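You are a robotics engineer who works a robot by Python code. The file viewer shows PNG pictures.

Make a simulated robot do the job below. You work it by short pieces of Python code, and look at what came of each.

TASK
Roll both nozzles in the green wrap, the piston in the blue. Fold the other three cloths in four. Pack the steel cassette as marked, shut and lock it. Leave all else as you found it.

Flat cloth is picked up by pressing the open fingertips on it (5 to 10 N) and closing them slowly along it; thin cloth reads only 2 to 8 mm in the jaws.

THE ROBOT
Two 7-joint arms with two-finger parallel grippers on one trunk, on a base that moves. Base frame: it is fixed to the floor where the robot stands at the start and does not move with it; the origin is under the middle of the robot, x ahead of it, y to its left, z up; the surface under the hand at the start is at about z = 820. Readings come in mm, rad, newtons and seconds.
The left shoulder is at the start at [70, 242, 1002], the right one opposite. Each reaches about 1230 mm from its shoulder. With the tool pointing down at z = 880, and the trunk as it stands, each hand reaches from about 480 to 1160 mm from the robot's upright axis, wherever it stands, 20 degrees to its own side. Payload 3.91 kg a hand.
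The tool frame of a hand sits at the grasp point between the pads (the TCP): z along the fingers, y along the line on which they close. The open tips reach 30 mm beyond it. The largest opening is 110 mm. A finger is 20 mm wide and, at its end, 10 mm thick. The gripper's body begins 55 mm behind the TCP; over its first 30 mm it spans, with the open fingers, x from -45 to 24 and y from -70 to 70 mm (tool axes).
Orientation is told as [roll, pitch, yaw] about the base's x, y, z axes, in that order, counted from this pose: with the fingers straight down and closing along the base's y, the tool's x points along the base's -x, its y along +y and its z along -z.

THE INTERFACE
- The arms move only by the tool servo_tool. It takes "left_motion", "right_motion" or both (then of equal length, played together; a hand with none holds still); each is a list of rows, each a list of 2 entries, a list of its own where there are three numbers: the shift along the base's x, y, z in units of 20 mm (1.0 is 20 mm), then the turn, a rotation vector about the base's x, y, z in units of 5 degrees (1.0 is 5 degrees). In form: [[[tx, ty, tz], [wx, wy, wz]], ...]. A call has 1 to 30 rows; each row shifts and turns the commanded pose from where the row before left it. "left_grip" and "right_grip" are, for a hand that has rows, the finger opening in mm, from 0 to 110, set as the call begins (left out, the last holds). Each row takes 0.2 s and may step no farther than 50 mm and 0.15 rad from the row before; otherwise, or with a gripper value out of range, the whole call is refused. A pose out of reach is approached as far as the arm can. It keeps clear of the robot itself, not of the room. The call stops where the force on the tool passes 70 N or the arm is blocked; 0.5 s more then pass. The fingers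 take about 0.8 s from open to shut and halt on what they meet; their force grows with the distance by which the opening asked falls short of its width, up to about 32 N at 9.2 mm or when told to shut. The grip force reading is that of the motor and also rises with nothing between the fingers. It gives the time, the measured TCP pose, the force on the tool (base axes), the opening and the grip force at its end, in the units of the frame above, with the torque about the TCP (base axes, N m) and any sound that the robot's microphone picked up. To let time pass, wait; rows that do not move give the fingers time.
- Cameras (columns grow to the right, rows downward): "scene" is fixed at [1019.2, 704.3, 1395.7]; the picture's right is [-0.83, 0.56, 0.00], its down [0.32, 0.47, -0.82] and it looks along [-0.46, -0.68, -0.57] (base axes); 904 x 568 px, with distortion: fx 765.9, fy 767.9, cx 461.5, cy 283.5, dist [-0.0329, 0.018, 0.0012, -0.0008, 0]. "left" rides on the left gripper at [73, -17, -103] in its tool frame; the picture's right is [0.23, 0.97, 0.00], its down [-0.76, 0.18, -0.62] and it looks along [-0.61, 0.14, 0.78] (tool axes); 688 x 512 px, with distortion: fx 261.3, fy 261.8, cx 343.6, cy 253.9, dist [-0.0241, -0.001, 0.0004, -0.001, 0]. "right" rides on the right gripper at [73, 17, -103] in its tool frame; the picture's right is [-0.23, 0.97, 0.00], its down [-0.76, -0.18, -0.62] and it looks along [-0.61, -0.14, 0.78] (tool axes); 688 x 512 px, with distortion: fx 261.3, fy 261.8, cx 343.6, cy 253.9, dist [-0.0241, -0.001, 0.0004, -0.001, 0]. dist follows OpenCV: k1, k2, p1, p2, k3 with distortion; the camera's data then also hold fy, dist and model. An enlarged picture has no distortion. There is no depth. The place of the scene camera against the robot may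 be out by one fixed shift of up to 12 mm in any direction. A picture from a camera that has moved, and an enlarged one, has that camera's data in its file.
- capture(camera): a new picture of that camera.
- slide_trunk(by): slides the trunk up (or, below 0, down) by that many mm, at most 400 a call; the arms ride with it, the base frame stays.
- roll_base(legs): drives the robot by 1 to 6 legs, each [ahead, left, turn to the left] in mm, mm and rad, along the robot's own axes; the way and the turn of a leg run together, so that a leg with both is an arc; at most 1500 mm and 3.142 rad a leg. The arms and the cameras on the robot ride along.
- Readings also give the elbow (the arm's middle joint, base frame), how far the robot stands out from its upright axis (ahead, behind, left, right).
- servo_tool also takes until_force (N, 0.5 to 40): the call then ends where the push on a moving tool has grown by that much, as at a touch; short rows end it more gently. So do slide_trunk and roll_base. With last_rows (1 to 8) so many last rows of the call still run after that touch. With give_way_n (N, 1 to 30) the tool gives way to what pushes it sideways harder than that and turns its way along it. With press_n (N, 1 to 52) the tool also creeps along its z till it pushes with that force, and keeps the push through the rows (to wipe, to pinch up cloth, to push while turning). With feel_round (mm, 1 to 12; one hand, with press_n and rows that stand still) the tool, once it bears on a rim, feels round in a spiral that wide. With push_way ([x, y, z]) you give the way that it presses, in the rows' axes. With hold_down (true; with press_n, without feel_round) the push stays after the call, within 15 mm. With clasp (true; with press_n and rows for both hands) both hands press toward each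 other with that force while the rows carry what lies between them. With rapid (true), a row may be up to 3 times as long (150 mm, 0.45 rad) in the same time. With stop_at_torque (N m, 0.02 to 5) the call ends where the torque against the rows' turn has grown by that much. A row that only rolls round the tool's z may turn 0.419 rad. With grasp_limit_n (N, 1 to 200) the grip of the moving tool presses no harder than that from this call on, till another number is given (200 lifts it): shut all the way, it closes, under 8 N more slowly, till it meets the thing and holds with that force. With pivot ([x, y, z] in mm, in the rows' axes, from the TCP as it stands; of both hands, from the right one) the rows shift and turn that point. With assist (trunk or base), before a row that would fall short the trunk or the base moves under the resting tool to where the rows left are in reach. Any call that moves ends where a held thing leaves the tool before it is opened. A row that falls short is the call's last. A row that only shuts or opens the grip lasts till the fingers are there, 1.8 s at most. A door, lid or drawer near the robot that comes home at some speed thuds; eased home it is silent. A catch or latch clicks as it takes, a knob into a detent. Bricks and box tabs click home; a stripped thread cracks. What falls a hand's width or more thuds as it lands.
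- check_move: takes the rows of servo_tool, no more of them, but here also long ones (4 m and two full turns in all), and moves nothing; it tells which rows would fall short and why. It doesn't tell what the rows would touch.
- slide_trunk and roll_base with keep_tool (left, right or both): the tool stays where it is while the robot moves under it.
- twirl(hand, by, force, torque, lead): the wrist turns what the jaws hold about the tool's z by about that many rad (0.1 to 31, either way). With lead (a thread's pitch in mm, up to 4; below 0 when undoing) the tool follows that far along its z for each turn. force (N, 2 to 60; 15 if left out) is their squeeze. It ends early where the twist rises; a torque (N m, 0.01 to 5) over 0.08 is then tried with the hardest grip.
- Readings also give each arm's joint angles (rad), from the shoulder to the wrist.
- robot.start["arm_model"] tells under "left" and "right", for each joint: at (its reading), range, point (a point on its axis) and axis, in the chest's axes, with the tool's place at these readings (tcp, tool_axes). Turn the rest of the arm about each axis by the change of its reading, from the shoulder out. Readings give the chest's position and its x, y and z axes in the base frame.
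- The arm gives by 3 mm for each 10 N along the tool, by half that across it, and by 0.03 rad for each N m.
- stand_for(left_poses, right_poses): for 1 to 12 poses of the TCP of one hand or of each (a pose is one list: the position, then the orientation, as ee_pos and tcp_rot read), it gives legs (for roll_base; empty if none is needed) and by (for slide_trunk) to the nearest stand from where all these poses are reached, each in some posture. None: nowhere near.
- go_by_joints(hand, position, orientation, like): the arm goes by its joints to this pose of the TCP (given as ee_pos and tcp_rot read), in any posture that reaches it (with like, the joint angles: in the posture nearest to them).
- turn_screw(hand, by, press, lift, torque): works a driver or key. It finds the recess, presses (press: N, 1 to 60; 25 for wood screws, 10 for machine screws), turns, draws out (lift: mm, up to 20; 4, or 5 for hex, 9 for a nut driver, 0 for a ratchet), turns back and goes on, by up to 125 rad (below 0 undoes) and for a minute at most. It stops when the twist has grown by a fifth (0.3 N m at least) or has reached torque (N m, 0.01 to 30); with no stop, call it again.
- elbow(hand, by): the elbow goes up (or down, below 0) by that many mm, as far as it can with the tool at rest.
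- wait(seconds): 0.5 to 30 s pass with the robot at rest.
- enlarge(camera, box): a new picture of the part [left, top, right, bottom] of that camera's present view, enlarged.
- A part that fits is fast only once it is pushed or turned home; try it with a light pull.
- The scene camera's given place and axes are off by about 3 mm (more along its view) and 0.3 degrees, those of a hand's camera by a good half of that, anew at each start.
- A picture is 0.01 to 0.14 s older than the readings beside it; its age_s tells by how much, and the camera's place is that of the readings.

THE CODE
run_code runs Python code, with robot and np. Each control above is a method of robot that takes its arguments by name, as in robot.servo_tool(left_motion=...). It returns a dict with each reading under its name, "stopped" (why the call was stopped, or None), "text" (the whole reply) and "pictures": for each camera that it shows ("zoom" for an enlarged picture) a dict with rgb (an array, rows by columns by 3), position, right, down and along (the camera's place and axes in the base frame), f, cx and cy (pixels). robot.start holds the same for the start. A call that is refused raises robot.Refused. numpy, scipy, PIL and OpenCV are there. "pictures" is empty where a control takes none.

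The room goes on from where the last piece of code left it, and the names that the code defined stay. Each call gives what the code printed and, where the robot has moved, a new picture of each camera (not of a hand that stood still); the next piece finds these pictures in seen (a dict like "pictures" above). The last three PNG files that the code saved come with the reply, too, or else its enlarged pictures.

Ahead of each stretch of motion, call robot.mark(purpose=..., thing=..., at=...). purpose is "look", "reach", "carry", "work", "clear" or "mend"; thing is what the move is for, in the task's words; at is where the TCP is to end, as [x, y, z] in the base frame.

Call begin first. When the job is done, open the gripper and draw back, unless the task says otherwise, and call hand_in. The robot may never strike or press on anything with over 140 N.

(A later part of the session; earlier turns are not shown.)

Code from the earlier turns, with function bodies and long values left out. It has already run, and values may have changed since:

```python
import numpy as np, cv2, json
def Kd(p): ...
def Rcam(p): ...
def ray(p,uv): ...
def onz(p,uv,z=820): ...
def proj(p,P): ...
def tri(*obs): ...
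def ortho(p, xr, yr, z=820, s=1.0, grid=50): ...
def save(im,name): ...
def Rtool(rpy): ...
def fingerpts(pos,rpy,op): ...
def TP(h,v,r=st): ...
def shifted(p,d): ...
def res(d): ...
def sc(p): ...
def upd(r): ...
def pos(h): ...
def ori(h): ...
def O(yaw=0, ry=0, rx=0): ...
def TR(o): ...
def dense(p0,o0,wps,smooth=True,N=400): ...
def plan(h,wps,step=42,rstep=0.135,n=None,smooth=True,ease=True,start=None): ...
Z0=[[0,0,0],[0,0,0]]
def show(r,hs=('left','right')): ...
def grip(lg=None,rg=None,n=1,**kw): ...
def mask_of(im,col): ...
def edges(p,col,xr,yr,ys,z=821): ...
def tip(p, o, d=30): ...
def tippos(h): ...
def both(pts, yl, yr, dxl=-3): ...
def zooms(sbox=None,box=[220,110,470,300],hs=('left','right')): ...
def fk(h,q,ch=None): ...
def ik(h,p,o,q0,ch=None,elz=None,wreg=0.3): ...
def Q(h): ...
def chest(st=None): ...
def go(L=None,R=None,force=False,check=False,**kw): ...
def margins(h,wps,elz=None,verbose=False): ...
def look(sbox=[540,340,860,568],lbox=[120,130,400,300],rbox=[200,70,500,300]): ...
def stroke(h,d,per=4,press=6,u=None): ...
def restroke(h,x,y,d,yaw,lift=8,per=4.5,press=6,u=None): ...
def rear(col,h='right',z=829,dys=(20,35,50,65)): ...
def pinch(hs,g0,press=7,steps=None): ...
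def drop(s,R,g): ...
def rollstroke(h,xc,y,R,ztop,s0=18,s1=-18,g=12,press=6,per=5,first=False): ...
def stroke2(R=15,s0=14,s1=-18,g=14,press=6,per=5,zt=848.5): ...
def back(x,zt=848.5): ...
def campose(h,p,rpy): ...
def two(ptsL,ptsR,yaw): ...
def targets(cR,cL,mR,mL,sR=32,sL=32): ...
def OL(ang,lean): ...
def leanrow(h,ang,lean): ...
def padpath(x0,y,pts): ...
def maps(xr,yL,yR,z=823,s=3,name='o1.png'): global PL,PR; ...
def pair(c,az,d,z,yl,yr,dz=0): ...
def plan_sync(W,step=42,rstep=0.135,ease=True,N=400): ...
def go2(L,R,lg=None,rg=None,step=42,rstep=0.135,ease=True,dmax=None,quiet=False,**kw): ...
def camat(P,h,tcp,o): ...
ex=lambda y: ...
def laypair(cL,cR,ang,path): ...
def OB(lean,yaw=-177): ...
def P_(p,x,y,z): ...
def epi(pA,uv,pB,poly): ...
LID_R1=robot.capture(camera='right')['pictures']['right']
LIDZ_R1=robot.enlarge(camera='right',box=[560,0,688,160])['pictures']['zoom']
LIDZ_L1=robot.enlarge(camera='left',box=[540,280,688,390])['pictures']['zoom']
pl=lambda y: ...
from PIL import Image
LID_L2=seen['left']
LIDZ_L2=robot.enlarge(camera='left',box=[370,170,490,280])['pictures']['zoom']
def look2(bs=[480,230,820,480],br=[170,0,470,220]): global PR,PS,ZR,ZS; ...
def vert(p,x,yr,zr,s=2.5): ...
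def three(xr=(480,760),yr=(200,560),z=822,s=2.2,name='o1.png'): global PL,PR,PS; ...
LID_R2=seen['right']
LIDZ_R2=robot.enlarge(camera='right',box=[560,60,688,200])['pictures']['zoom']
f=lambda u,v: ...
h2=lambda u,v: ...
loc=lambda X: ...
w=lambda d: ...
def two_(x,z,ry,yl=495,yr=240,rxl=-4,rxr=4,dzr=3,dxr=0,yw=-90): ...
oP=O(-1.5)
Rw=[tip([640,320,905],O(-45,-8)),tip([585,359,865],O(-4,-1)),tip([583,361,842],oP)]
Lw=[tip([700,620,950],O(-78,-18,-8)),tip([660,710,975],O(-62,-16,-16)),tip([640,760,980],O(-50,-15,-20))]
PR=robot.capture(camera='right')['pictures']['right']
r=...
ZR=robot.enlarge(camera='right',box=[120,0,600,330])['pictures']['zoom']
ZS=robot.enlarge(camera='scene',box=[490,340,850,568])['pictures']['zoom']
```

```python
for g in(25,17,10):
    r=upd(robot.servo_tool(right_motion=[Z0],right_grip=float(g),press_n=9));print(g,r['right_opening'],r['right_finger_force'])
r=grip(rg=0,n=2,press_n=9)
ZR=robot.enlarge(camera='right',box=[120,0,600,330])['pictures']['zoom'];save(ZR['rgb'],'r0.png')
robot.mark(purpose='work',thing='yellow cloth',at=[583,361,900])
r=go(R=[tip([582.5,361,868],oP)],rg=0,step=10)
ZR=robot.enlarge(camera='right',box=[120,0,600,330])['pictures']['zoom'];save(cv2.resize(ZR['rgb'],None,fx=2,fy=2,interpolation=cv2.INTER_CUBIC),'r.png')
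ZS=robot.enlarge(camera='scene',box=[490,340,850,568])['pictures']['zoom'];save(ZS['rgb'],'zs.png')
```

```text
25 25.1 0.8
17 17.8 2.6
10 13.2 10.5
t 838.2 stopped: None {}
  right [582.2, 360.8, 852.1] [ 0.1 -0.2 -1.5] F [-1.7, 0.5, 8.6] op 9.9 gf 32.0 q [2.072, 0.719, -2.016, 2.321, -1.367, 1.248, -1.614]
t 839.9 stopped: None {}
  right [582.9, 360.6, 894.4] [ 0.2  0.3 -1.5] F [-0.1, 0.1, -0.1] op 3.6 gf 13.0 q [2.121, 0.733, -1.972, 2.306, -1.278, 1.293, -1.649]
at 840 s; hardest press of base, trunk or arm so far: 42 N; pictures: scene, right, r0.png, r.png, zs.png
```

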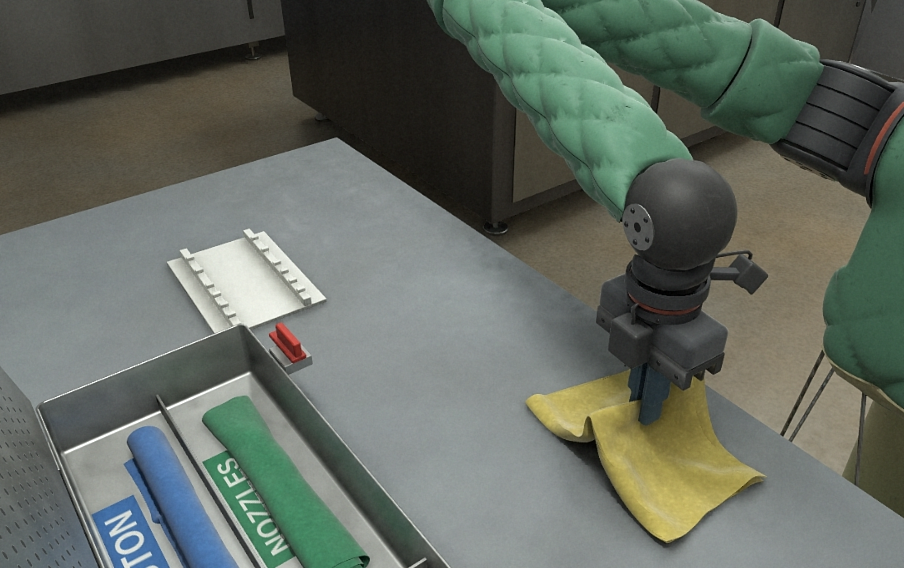

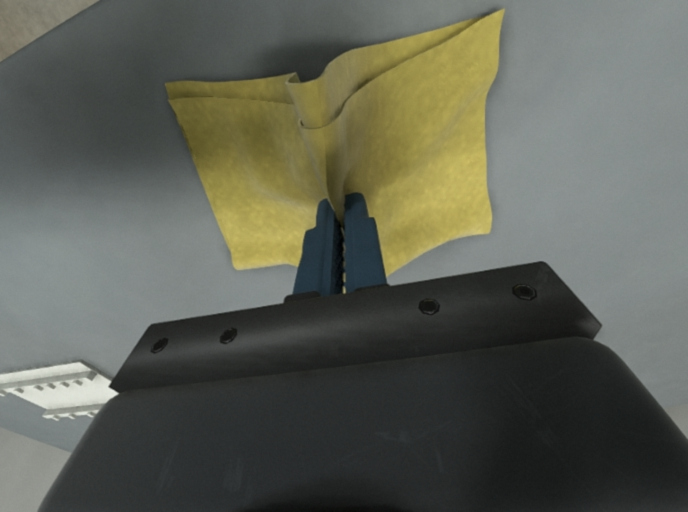

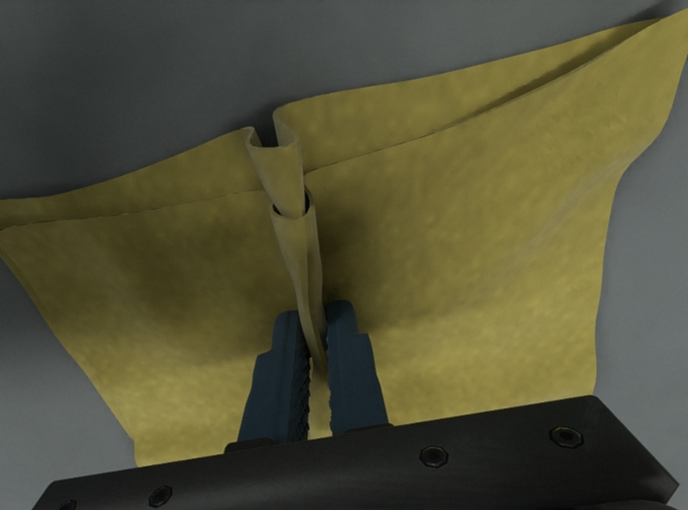

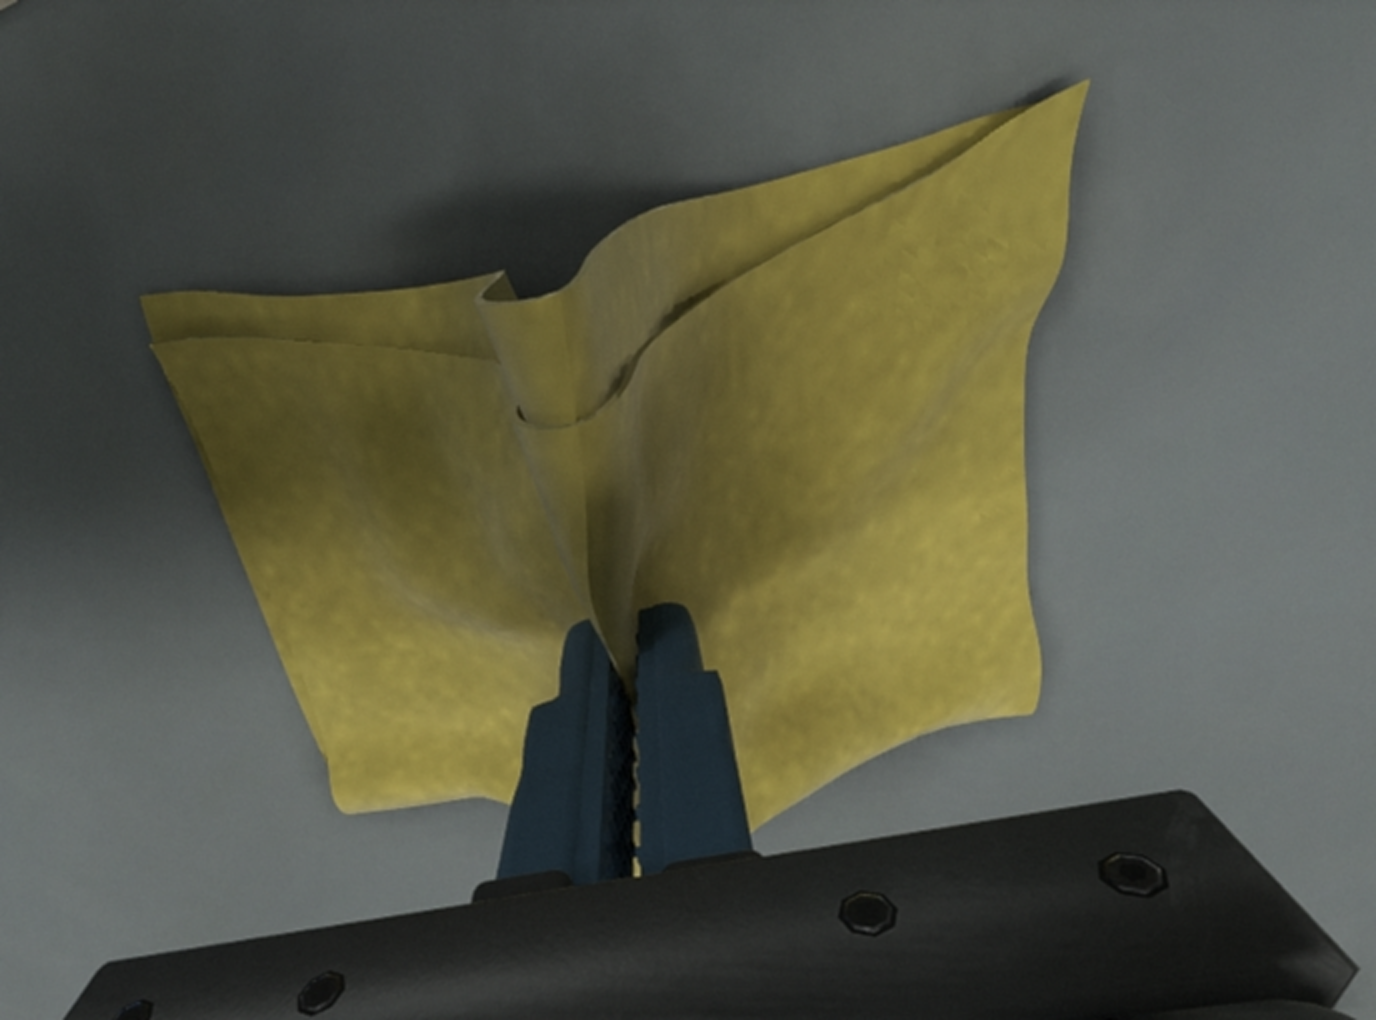

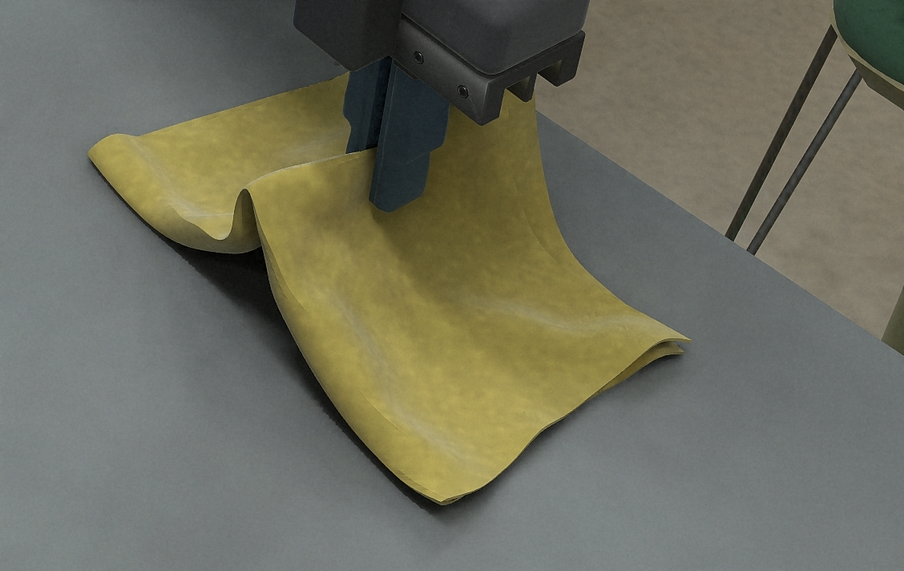

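```python
r=go(R=[tip([590,365,915],oP),tip([600,372,960],oP)],rg=0,step=14)
r=upd(robot.wait(seconds=0.8));print(r['right_opening'],r['right_finger_force'])
ZR=robot.enlarge(camera='right',box=[170,40,530,300])['pictures']['zoom'];save(cv2.resize(ZR['rgb'],None,fx=2,fy=2,interpolation=cv2.INTER_CUBIC),'r.png')
ZS=robot.enlarge(camera='scene',box=[520,290,860,520])['pictures']['zoom'];save(ZS['rgb'],'zs.png')
ZL=robot.enlarge(camera='left',box=[0,80,240,280])['pictures']['zoom'];save(ZL['rgb'],'zl.png')
```

```text
t 841.9 stopped: None {}
  right [599.1, 372.2, 989.8] [-0.1 -0.1 -1.5] F [-0.5, -0.3, -0.4] op 3.6 gf 12.8 q [2.215, 0.716, -1.887, 2.215, -1.119, 1.396, -1.717]
3.6 12.5
at 844 s; hardest press of base, trunk or arm so far: 42 N; pictures: scene, right, r.png, zs.png, zl.png
```

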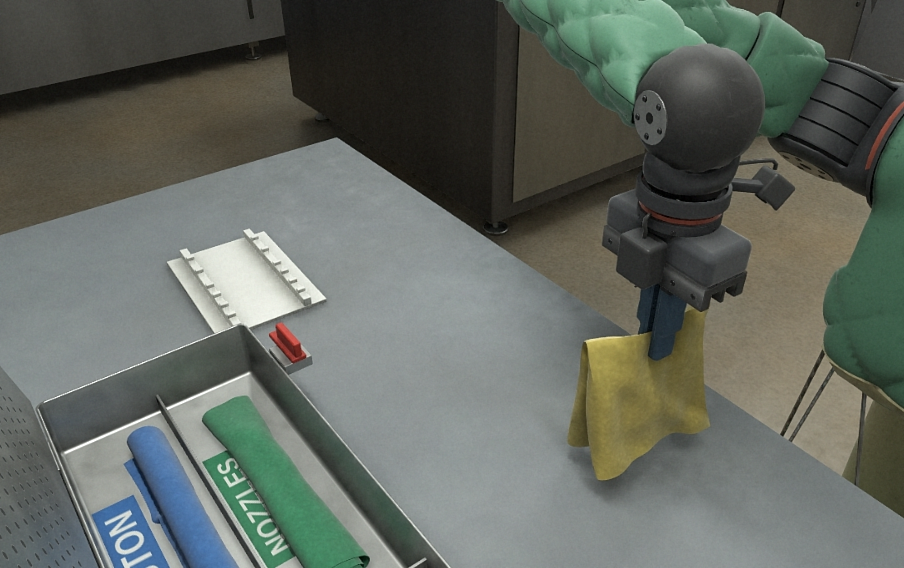

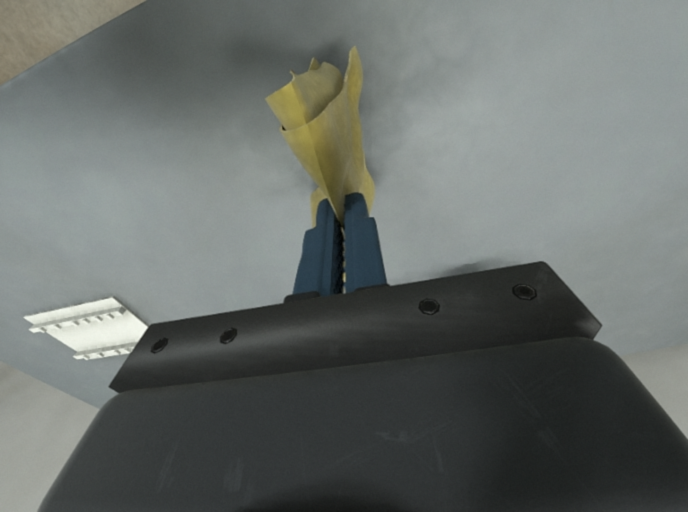

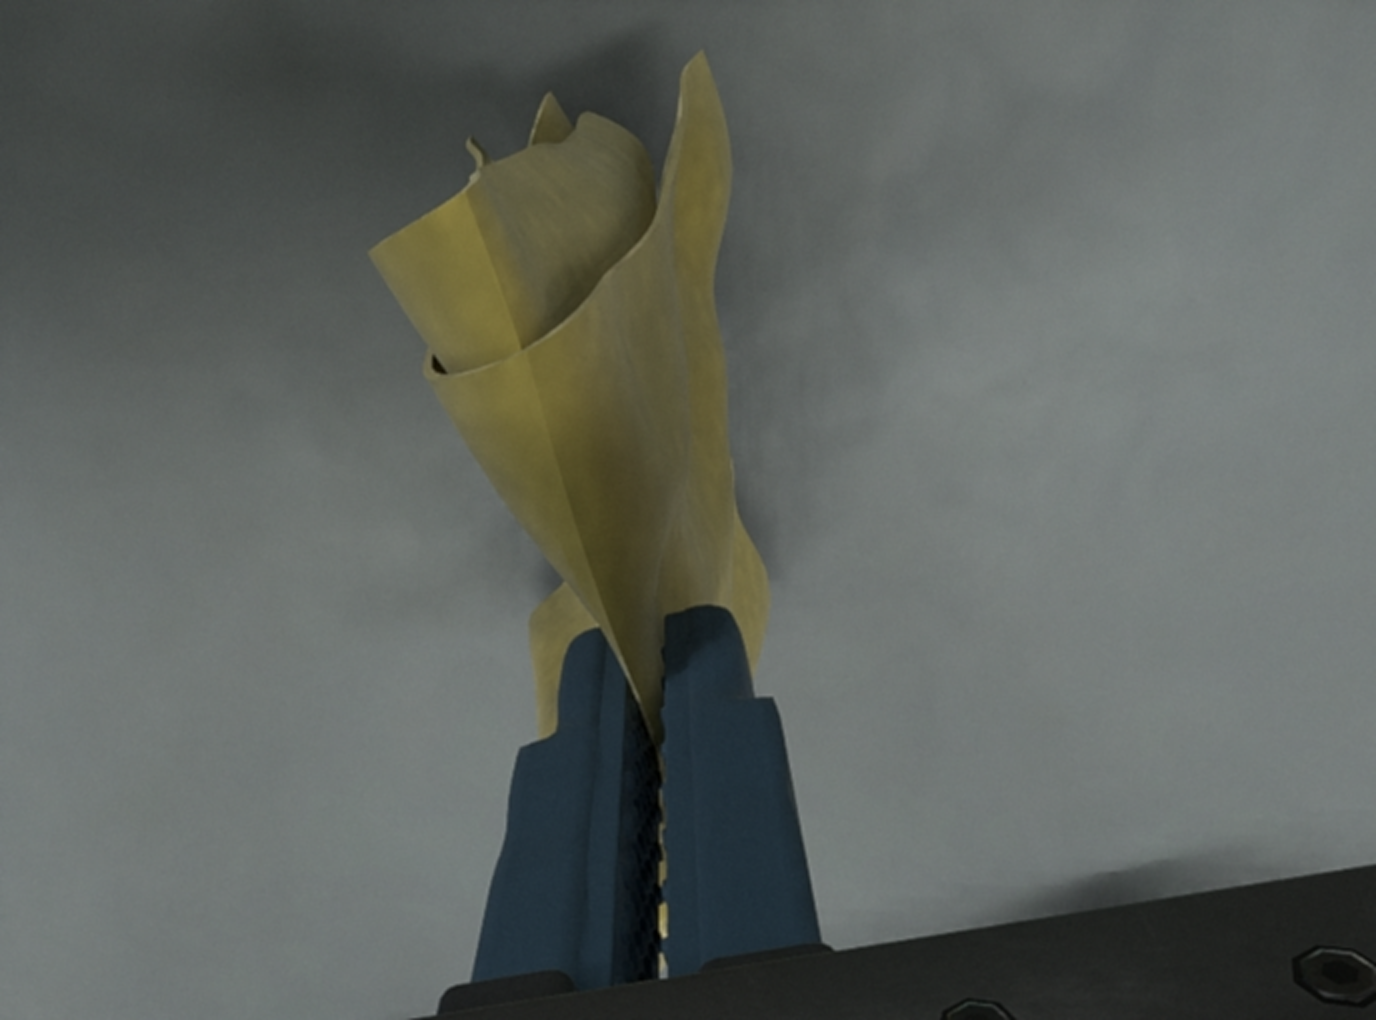

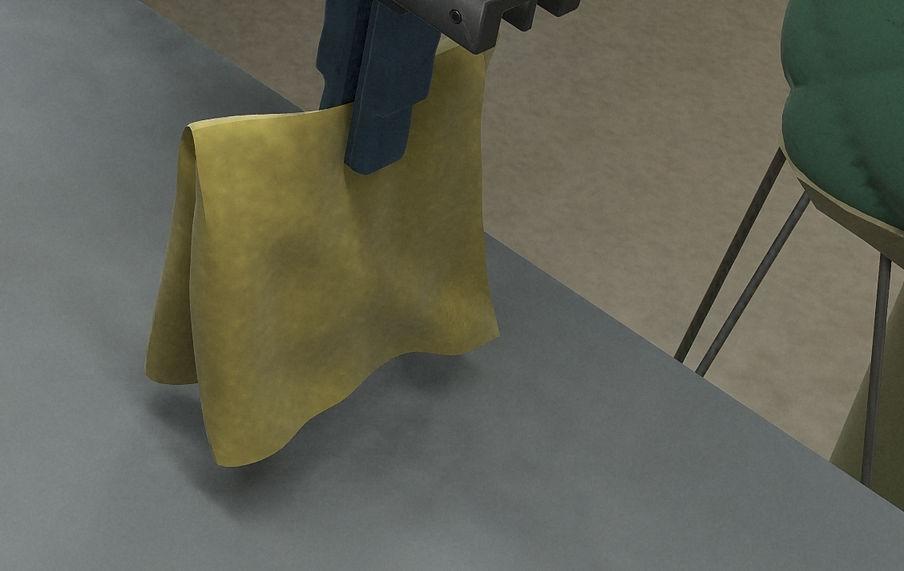

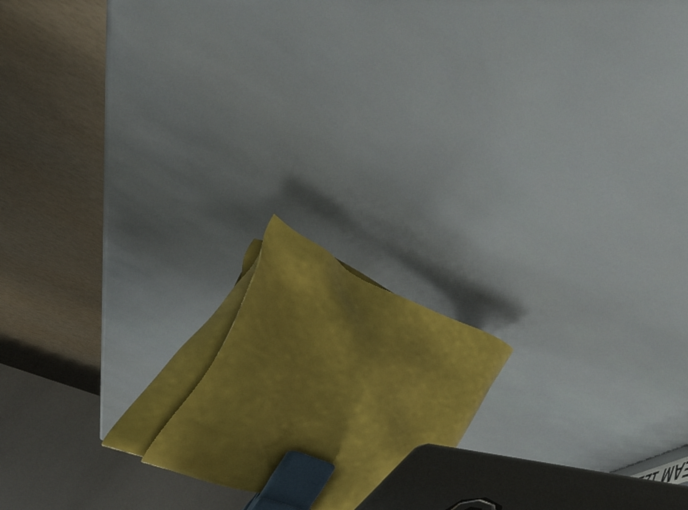

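```python
robot.mark(purpose='carry',thing='yellow cloth',at=[938,418,885])
Rw=[tip([690,510,1005],O(0,0,3)),tip([820,630,1015],OB(7,2)),tip([915,640,992],OB(9,3)),tip([928,625,976],OB(10,3))]
r=go(R=Rw,rg=0,step=26)
print(r['right_opening'])
pB=[tip([930,590,968],OB(13,3)),tip([933,535,940],OB(20,3)),tip([936,478,895],OB(29,3)),tip([937,445,870],OB(34,3))]
r=go(R=pB,rg=0,step=13)
PR=robot.capture(camera='right')['pictures']['right']
save(ortho(PR,(820,1060),(360,610),z=852,s=3.5,grid=20),'o1.png')
Image.fromarray(PR['rgb']).resize((1376,1024),Image.LANCZOS).save('r.png')
```

```text
t 849.1 stopped: None {}
  right [928.2, 619.1, 1005.2] [9.9 0.  2.8] F [-0.4, 0.0, 0.4] op 3.6 gf 12.2 q [1.937, 0.143, -1.789, 1.176, -1.08, 1.415, -2.192]
3.6
t 854.2 stopped: None {}
  right [937.8, 428.9, 894.4] [34.2  0.1  3.1] F [-0.2, 0.5, 0.8] op 3.6 gf 13.0 q [1.719, 0.571, -1.693, 1.45, -1.011, 1.112, -2.421]
at 854 s; hardest press of base, trunk or arm so far: 42 N; pictures: scene, right, o1.png, r.png
```

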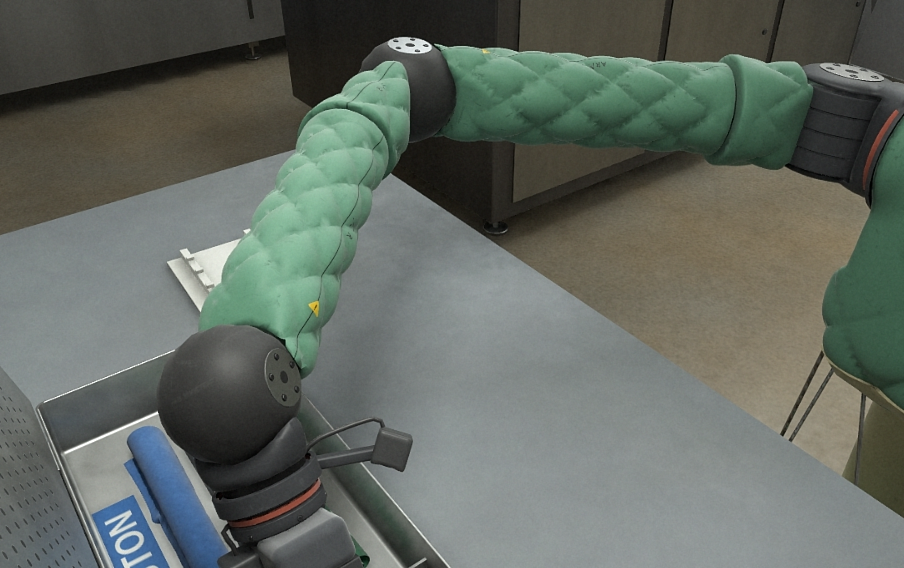

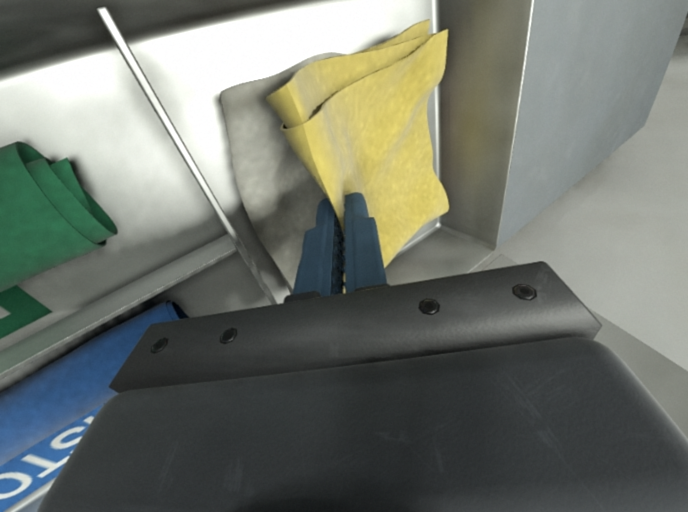

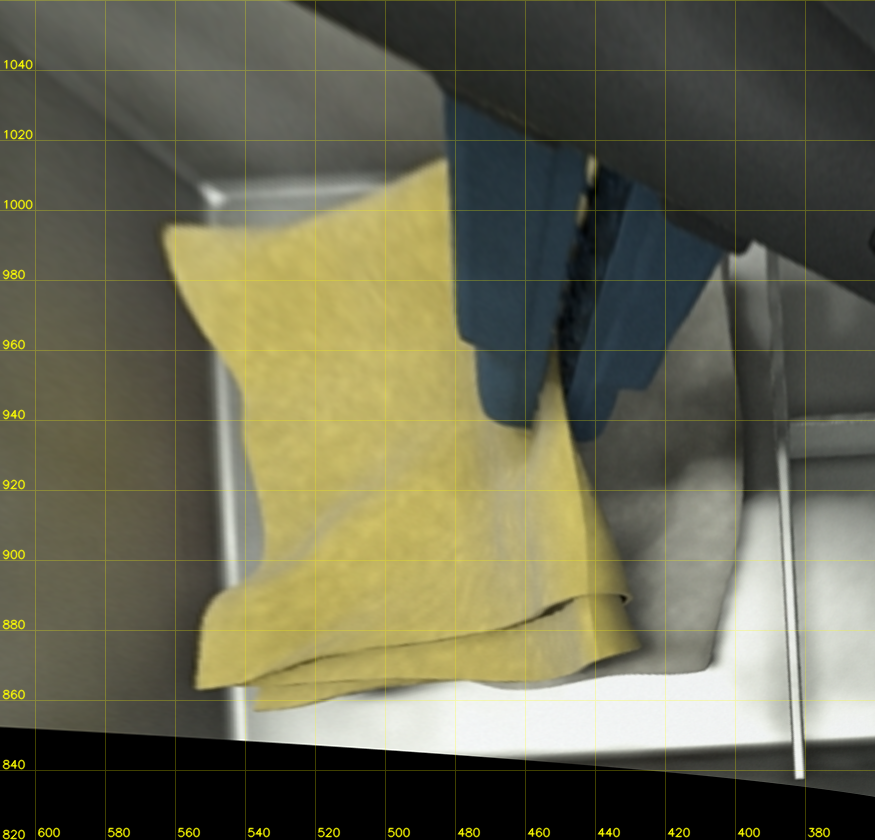

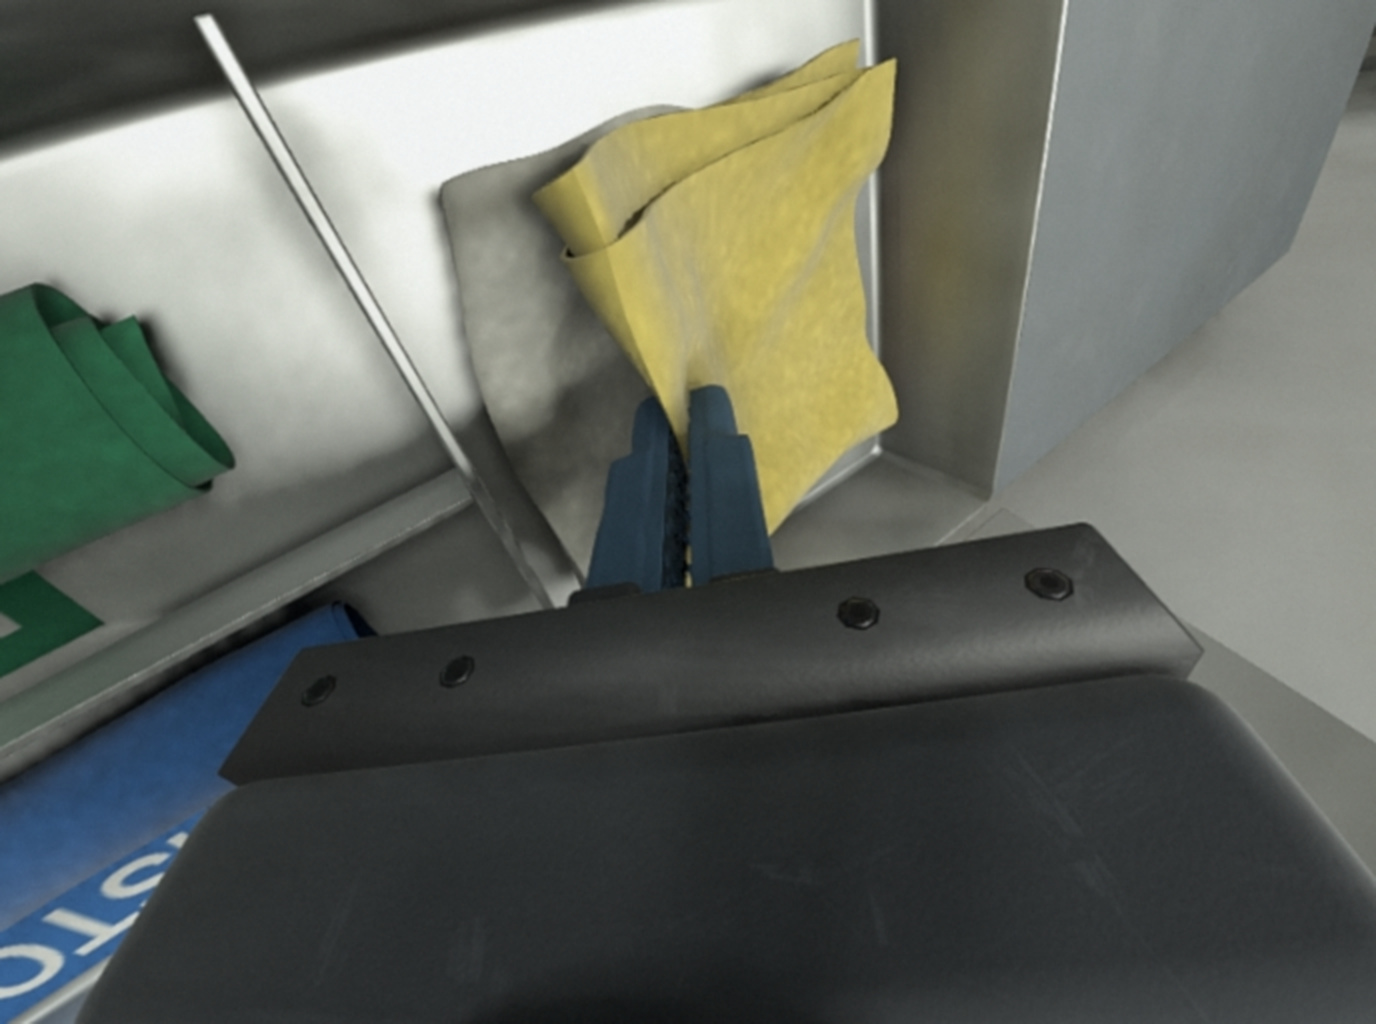

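```python
r=go(R=[tip([937,437,859],OB(39,3))],rg=0,step=7)
robot.mark(purpose='clear',thing='yellow cloth',at=[935,400,985])
r=grip(rg=15,n=2)
r=go(R=[tip([938,420,870],OB(39,3)),tip([938,403,890],OB(37,3)),tip([936,400,925],OB(26,3)),tip([932,425,975],OB(10,3))],rg=15,step=12)
PR=robot.capture(camera='right')['pictures']['right']
save(ortho(PR,(820,1060),(360,610),z=852,s=3.5,grid=20),'o1.png')
ZR=robot.enlarge(camera='right',box=[230,40,530,260])['pictures']['zoom'];save(cv2.resize(ZR['rgb'],None,fx=2,fy=2,interpolation=cv2.INTER_CUBIC),'r.png')
```

```text
t 855.5 stopped: None {}
  right [937.7, 418.3, 882.4] [38.8  0.1  3.1] F [-0.2, 0.6, 0.6] op 3.6 gf 12.3 q [1.67, 0.604, -1.656, 1.459, -0.977, 1.077, -2.468]
t 856.3 stopped: None {}
  right [938.3, 418.1, 882.8] [39.1 -0.1  3.1] F [-0.4, 0.5, 1.0] op 14.7 gf 0.1 q [1.667, 0.606, -1.655, 1.459, -0.977, 1.072, -2.473]
t 859.5 stopped: None {}
  right [932.1, 420.2, 1004.9] [9.8 0.2 3. ] F [-0.5, 0.1, -0.2] op 14.7 gf 0.1 q [1.95, 0.452, -1.798, 1.379, -1.117, 1.45, -2.297]
at 859 s; hardest press of base, trunk or arm so far: 42 N; pictures: scene, right, o1.png, r.png
```

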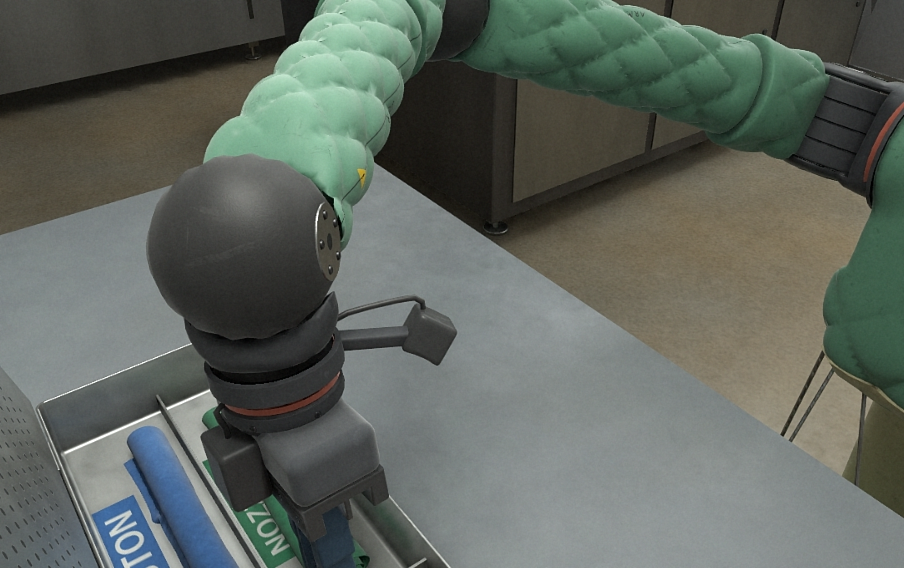

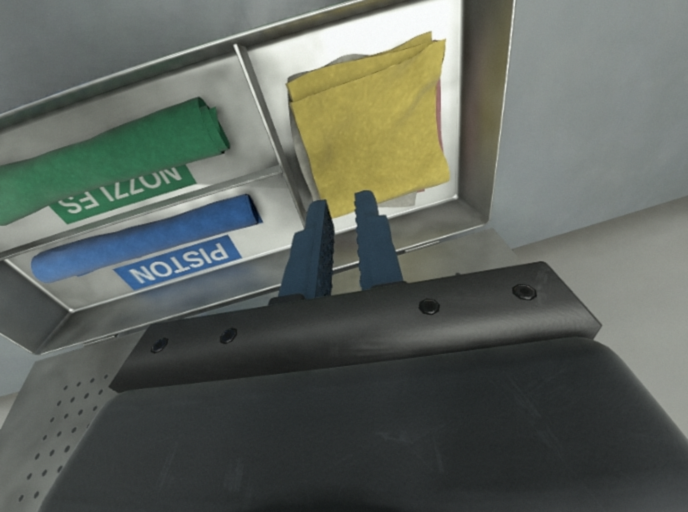

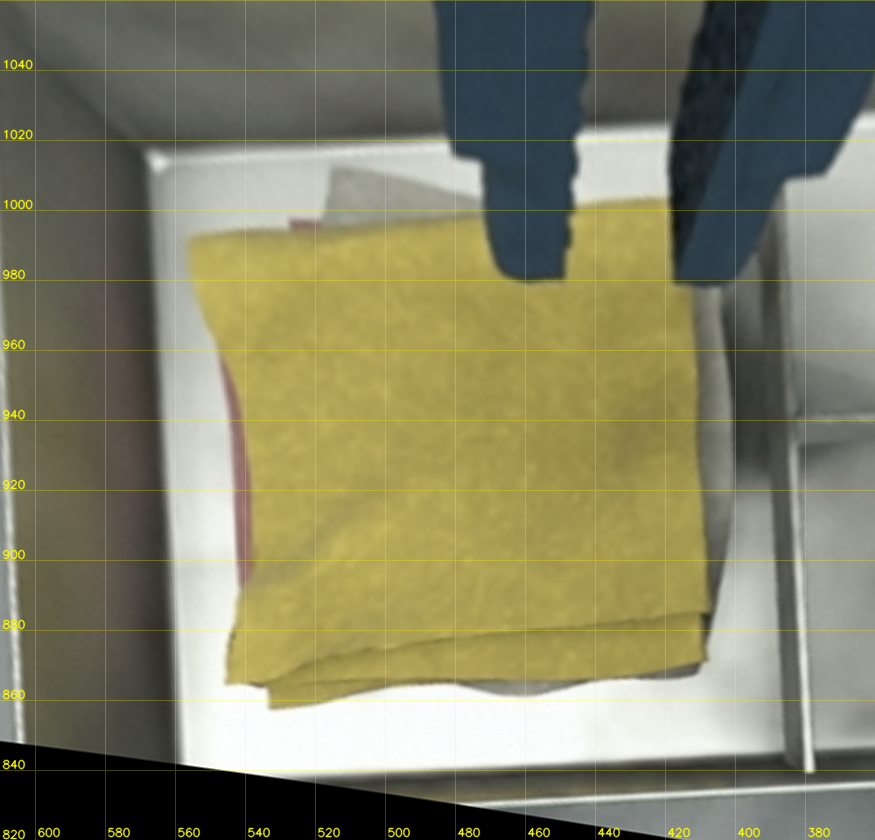

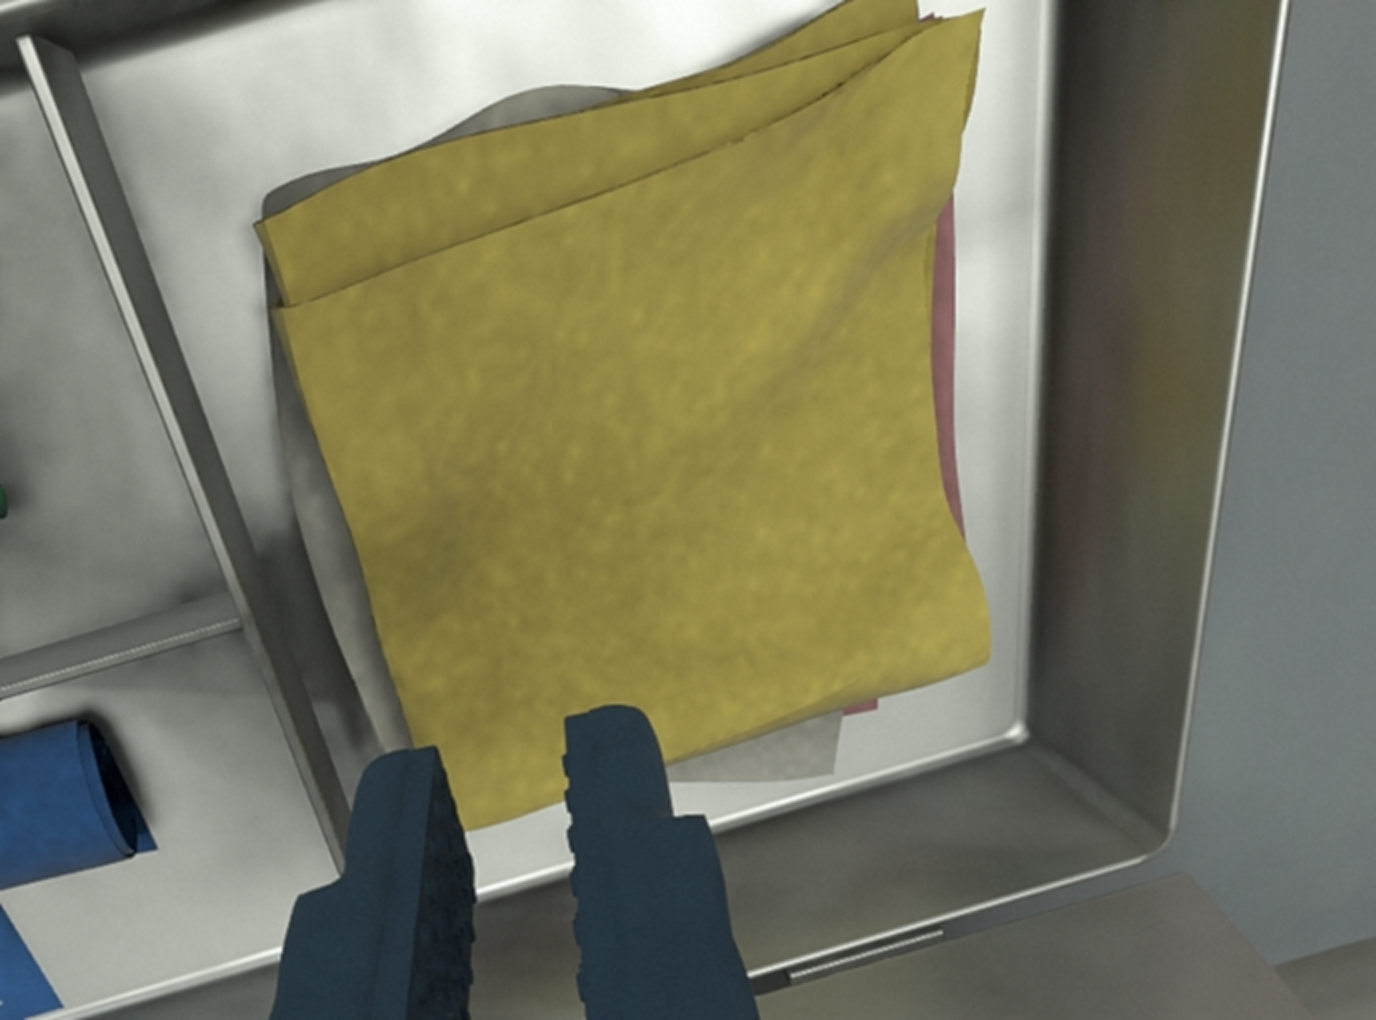

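```python
save(np.hstack([ortho(LID_R2,(830,1050),(380,590),z=840,s=3.5,grid=20),ortho(LID_R1,(830,1050),(380,590),z=840,s=3.5,grid=20)]),'o1.png')
save(np.hstack([cv2.resize(z['rgb'],(688,510)) for z in(LIDZ_R2,LIDZ_L2)]),'o2.png')
save(np.hstack([cv2.resize(z['rgb'],(688,510)) for z in(LIDZ_R1,LIDZ_L1)]),'o3.png')
for z in(LIDZ_R2,LIDZ_L2,LIDZ_R1,LIDZ_L1): print(z['position'],z['rgb'].shape)
```

```text
[ 594.8  403.3 1389.6] (510, 688, 3)
[ 863.2  584.2 1292.3] (510, 688, 3)
[ 644.2  240.6 1379. ] (510, 688, 3)
[ 631.8  642.2 1036.6] (510, 688, 3)
at 859 s; hardest press of base, trunk or arm so far: 42 N; pictures: o1.png, o2.png, o3.png
```

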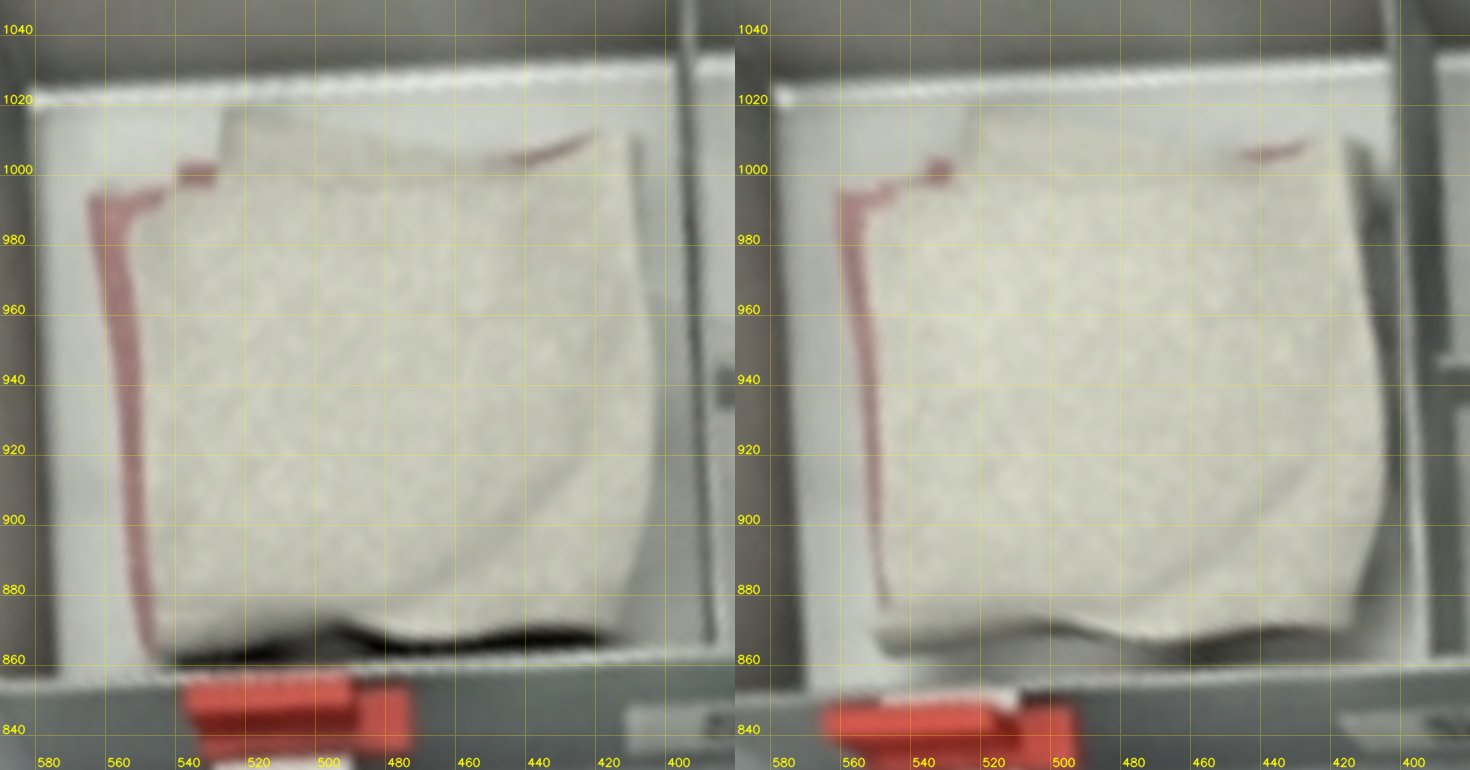

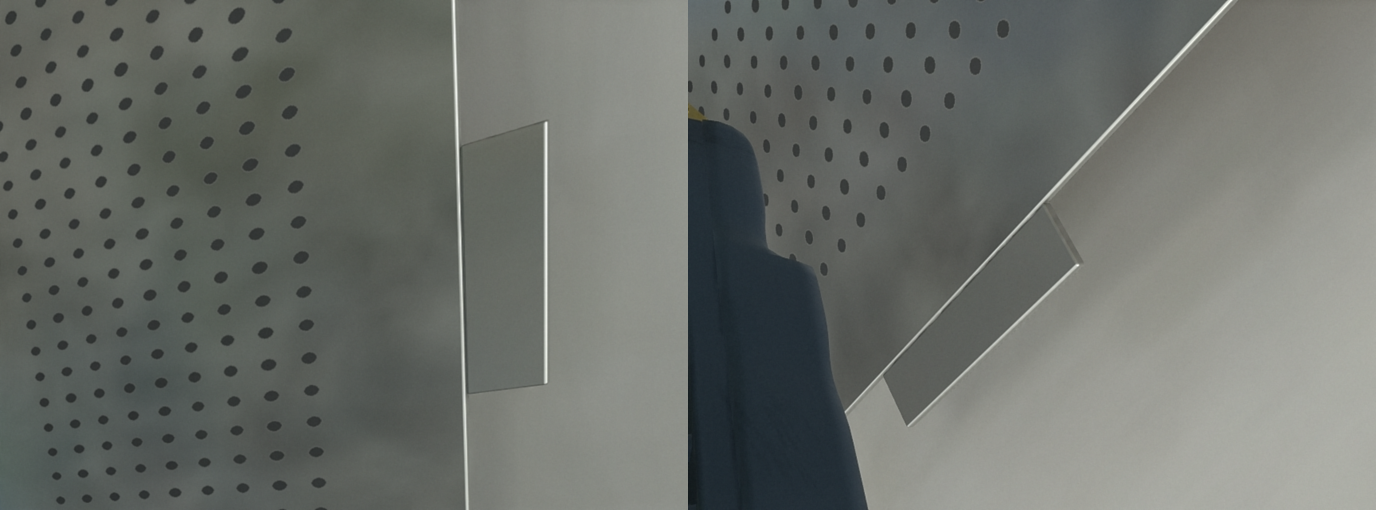

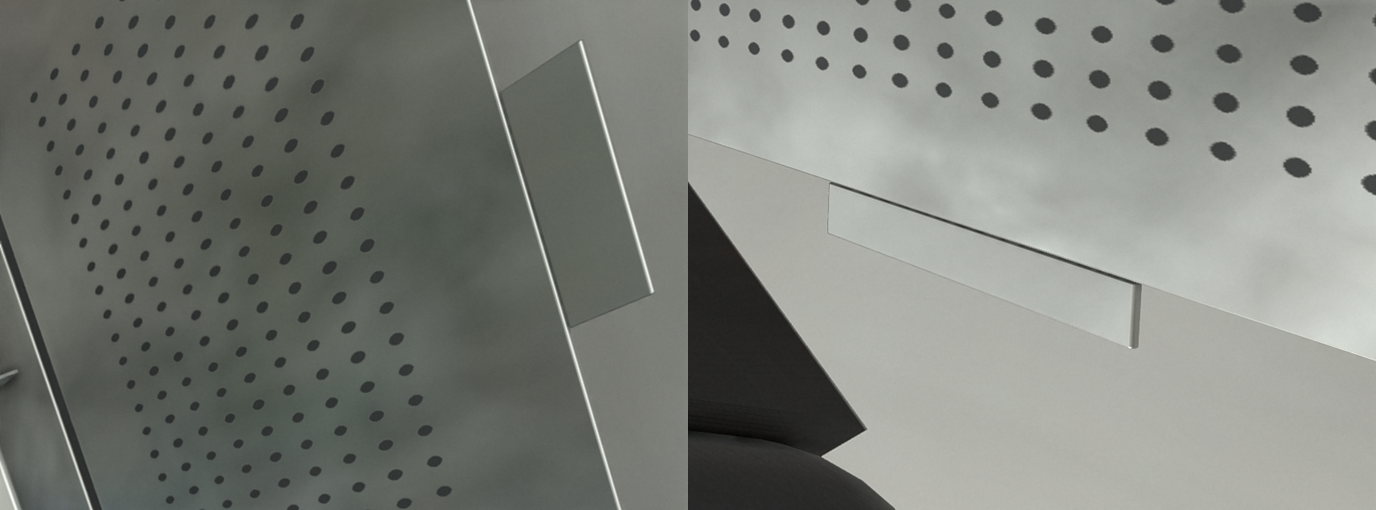

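```python
obsT={'base+':[(461,146),(356,205),(500,93),(446,284)],'tip+':[(547,121),(390,265),(581,41),(443,348)],'tip-':[(547,383),(220,426),(652,293),(140,233)],'base-':[(467,393),(195,376),(570,327),(141,183)]}
TAB={}
for k_,u in obsT.items():
    X,e=tri(*zip((LIDZ_R2,LIDZ_L2,LIDZ_R1,LIDZ_L1),u));TAB[k_]=X;print(k_,X.round(1),np.round(e,1))
save(np.hstack([cv2.resize(p['rgb'],None,fx=1.5,fy=1.5,interpolation=cv2.INTER_CUBIC) for p in(LID_R2,LID_L2)]),'o1.png')
PR=robot.capture(camera='right')['pictures']['right'];PRh=PR
save(cv2.resize(PR['rgb'],None,fx=2,fy=2,interpolation=cv2.INTER_CUBIC),'r.png')
ZS=robot.enlarge(camera='scene',box=[0,380,190,500])['pictures']['zoom'];save(ZS['rgb'],'zs.png')
```

```text
base+ [1095.2  371.3 1099.5] [1.1 1.  1.1 1.6]
tip+ [1100.   371.2 1120. ] [1.2 1.3 1.2 1.5]
tip- [1104.9  272.3 1119.7] [1.2 1.1 0.9 1.4]
base- [1100.1  272.1 1099.4] [0.9 0.7 1.2 1.5]
at 859 s; hardest press of base, trunk or arm so far: 42 N; pictures: r.png, zs.png
```

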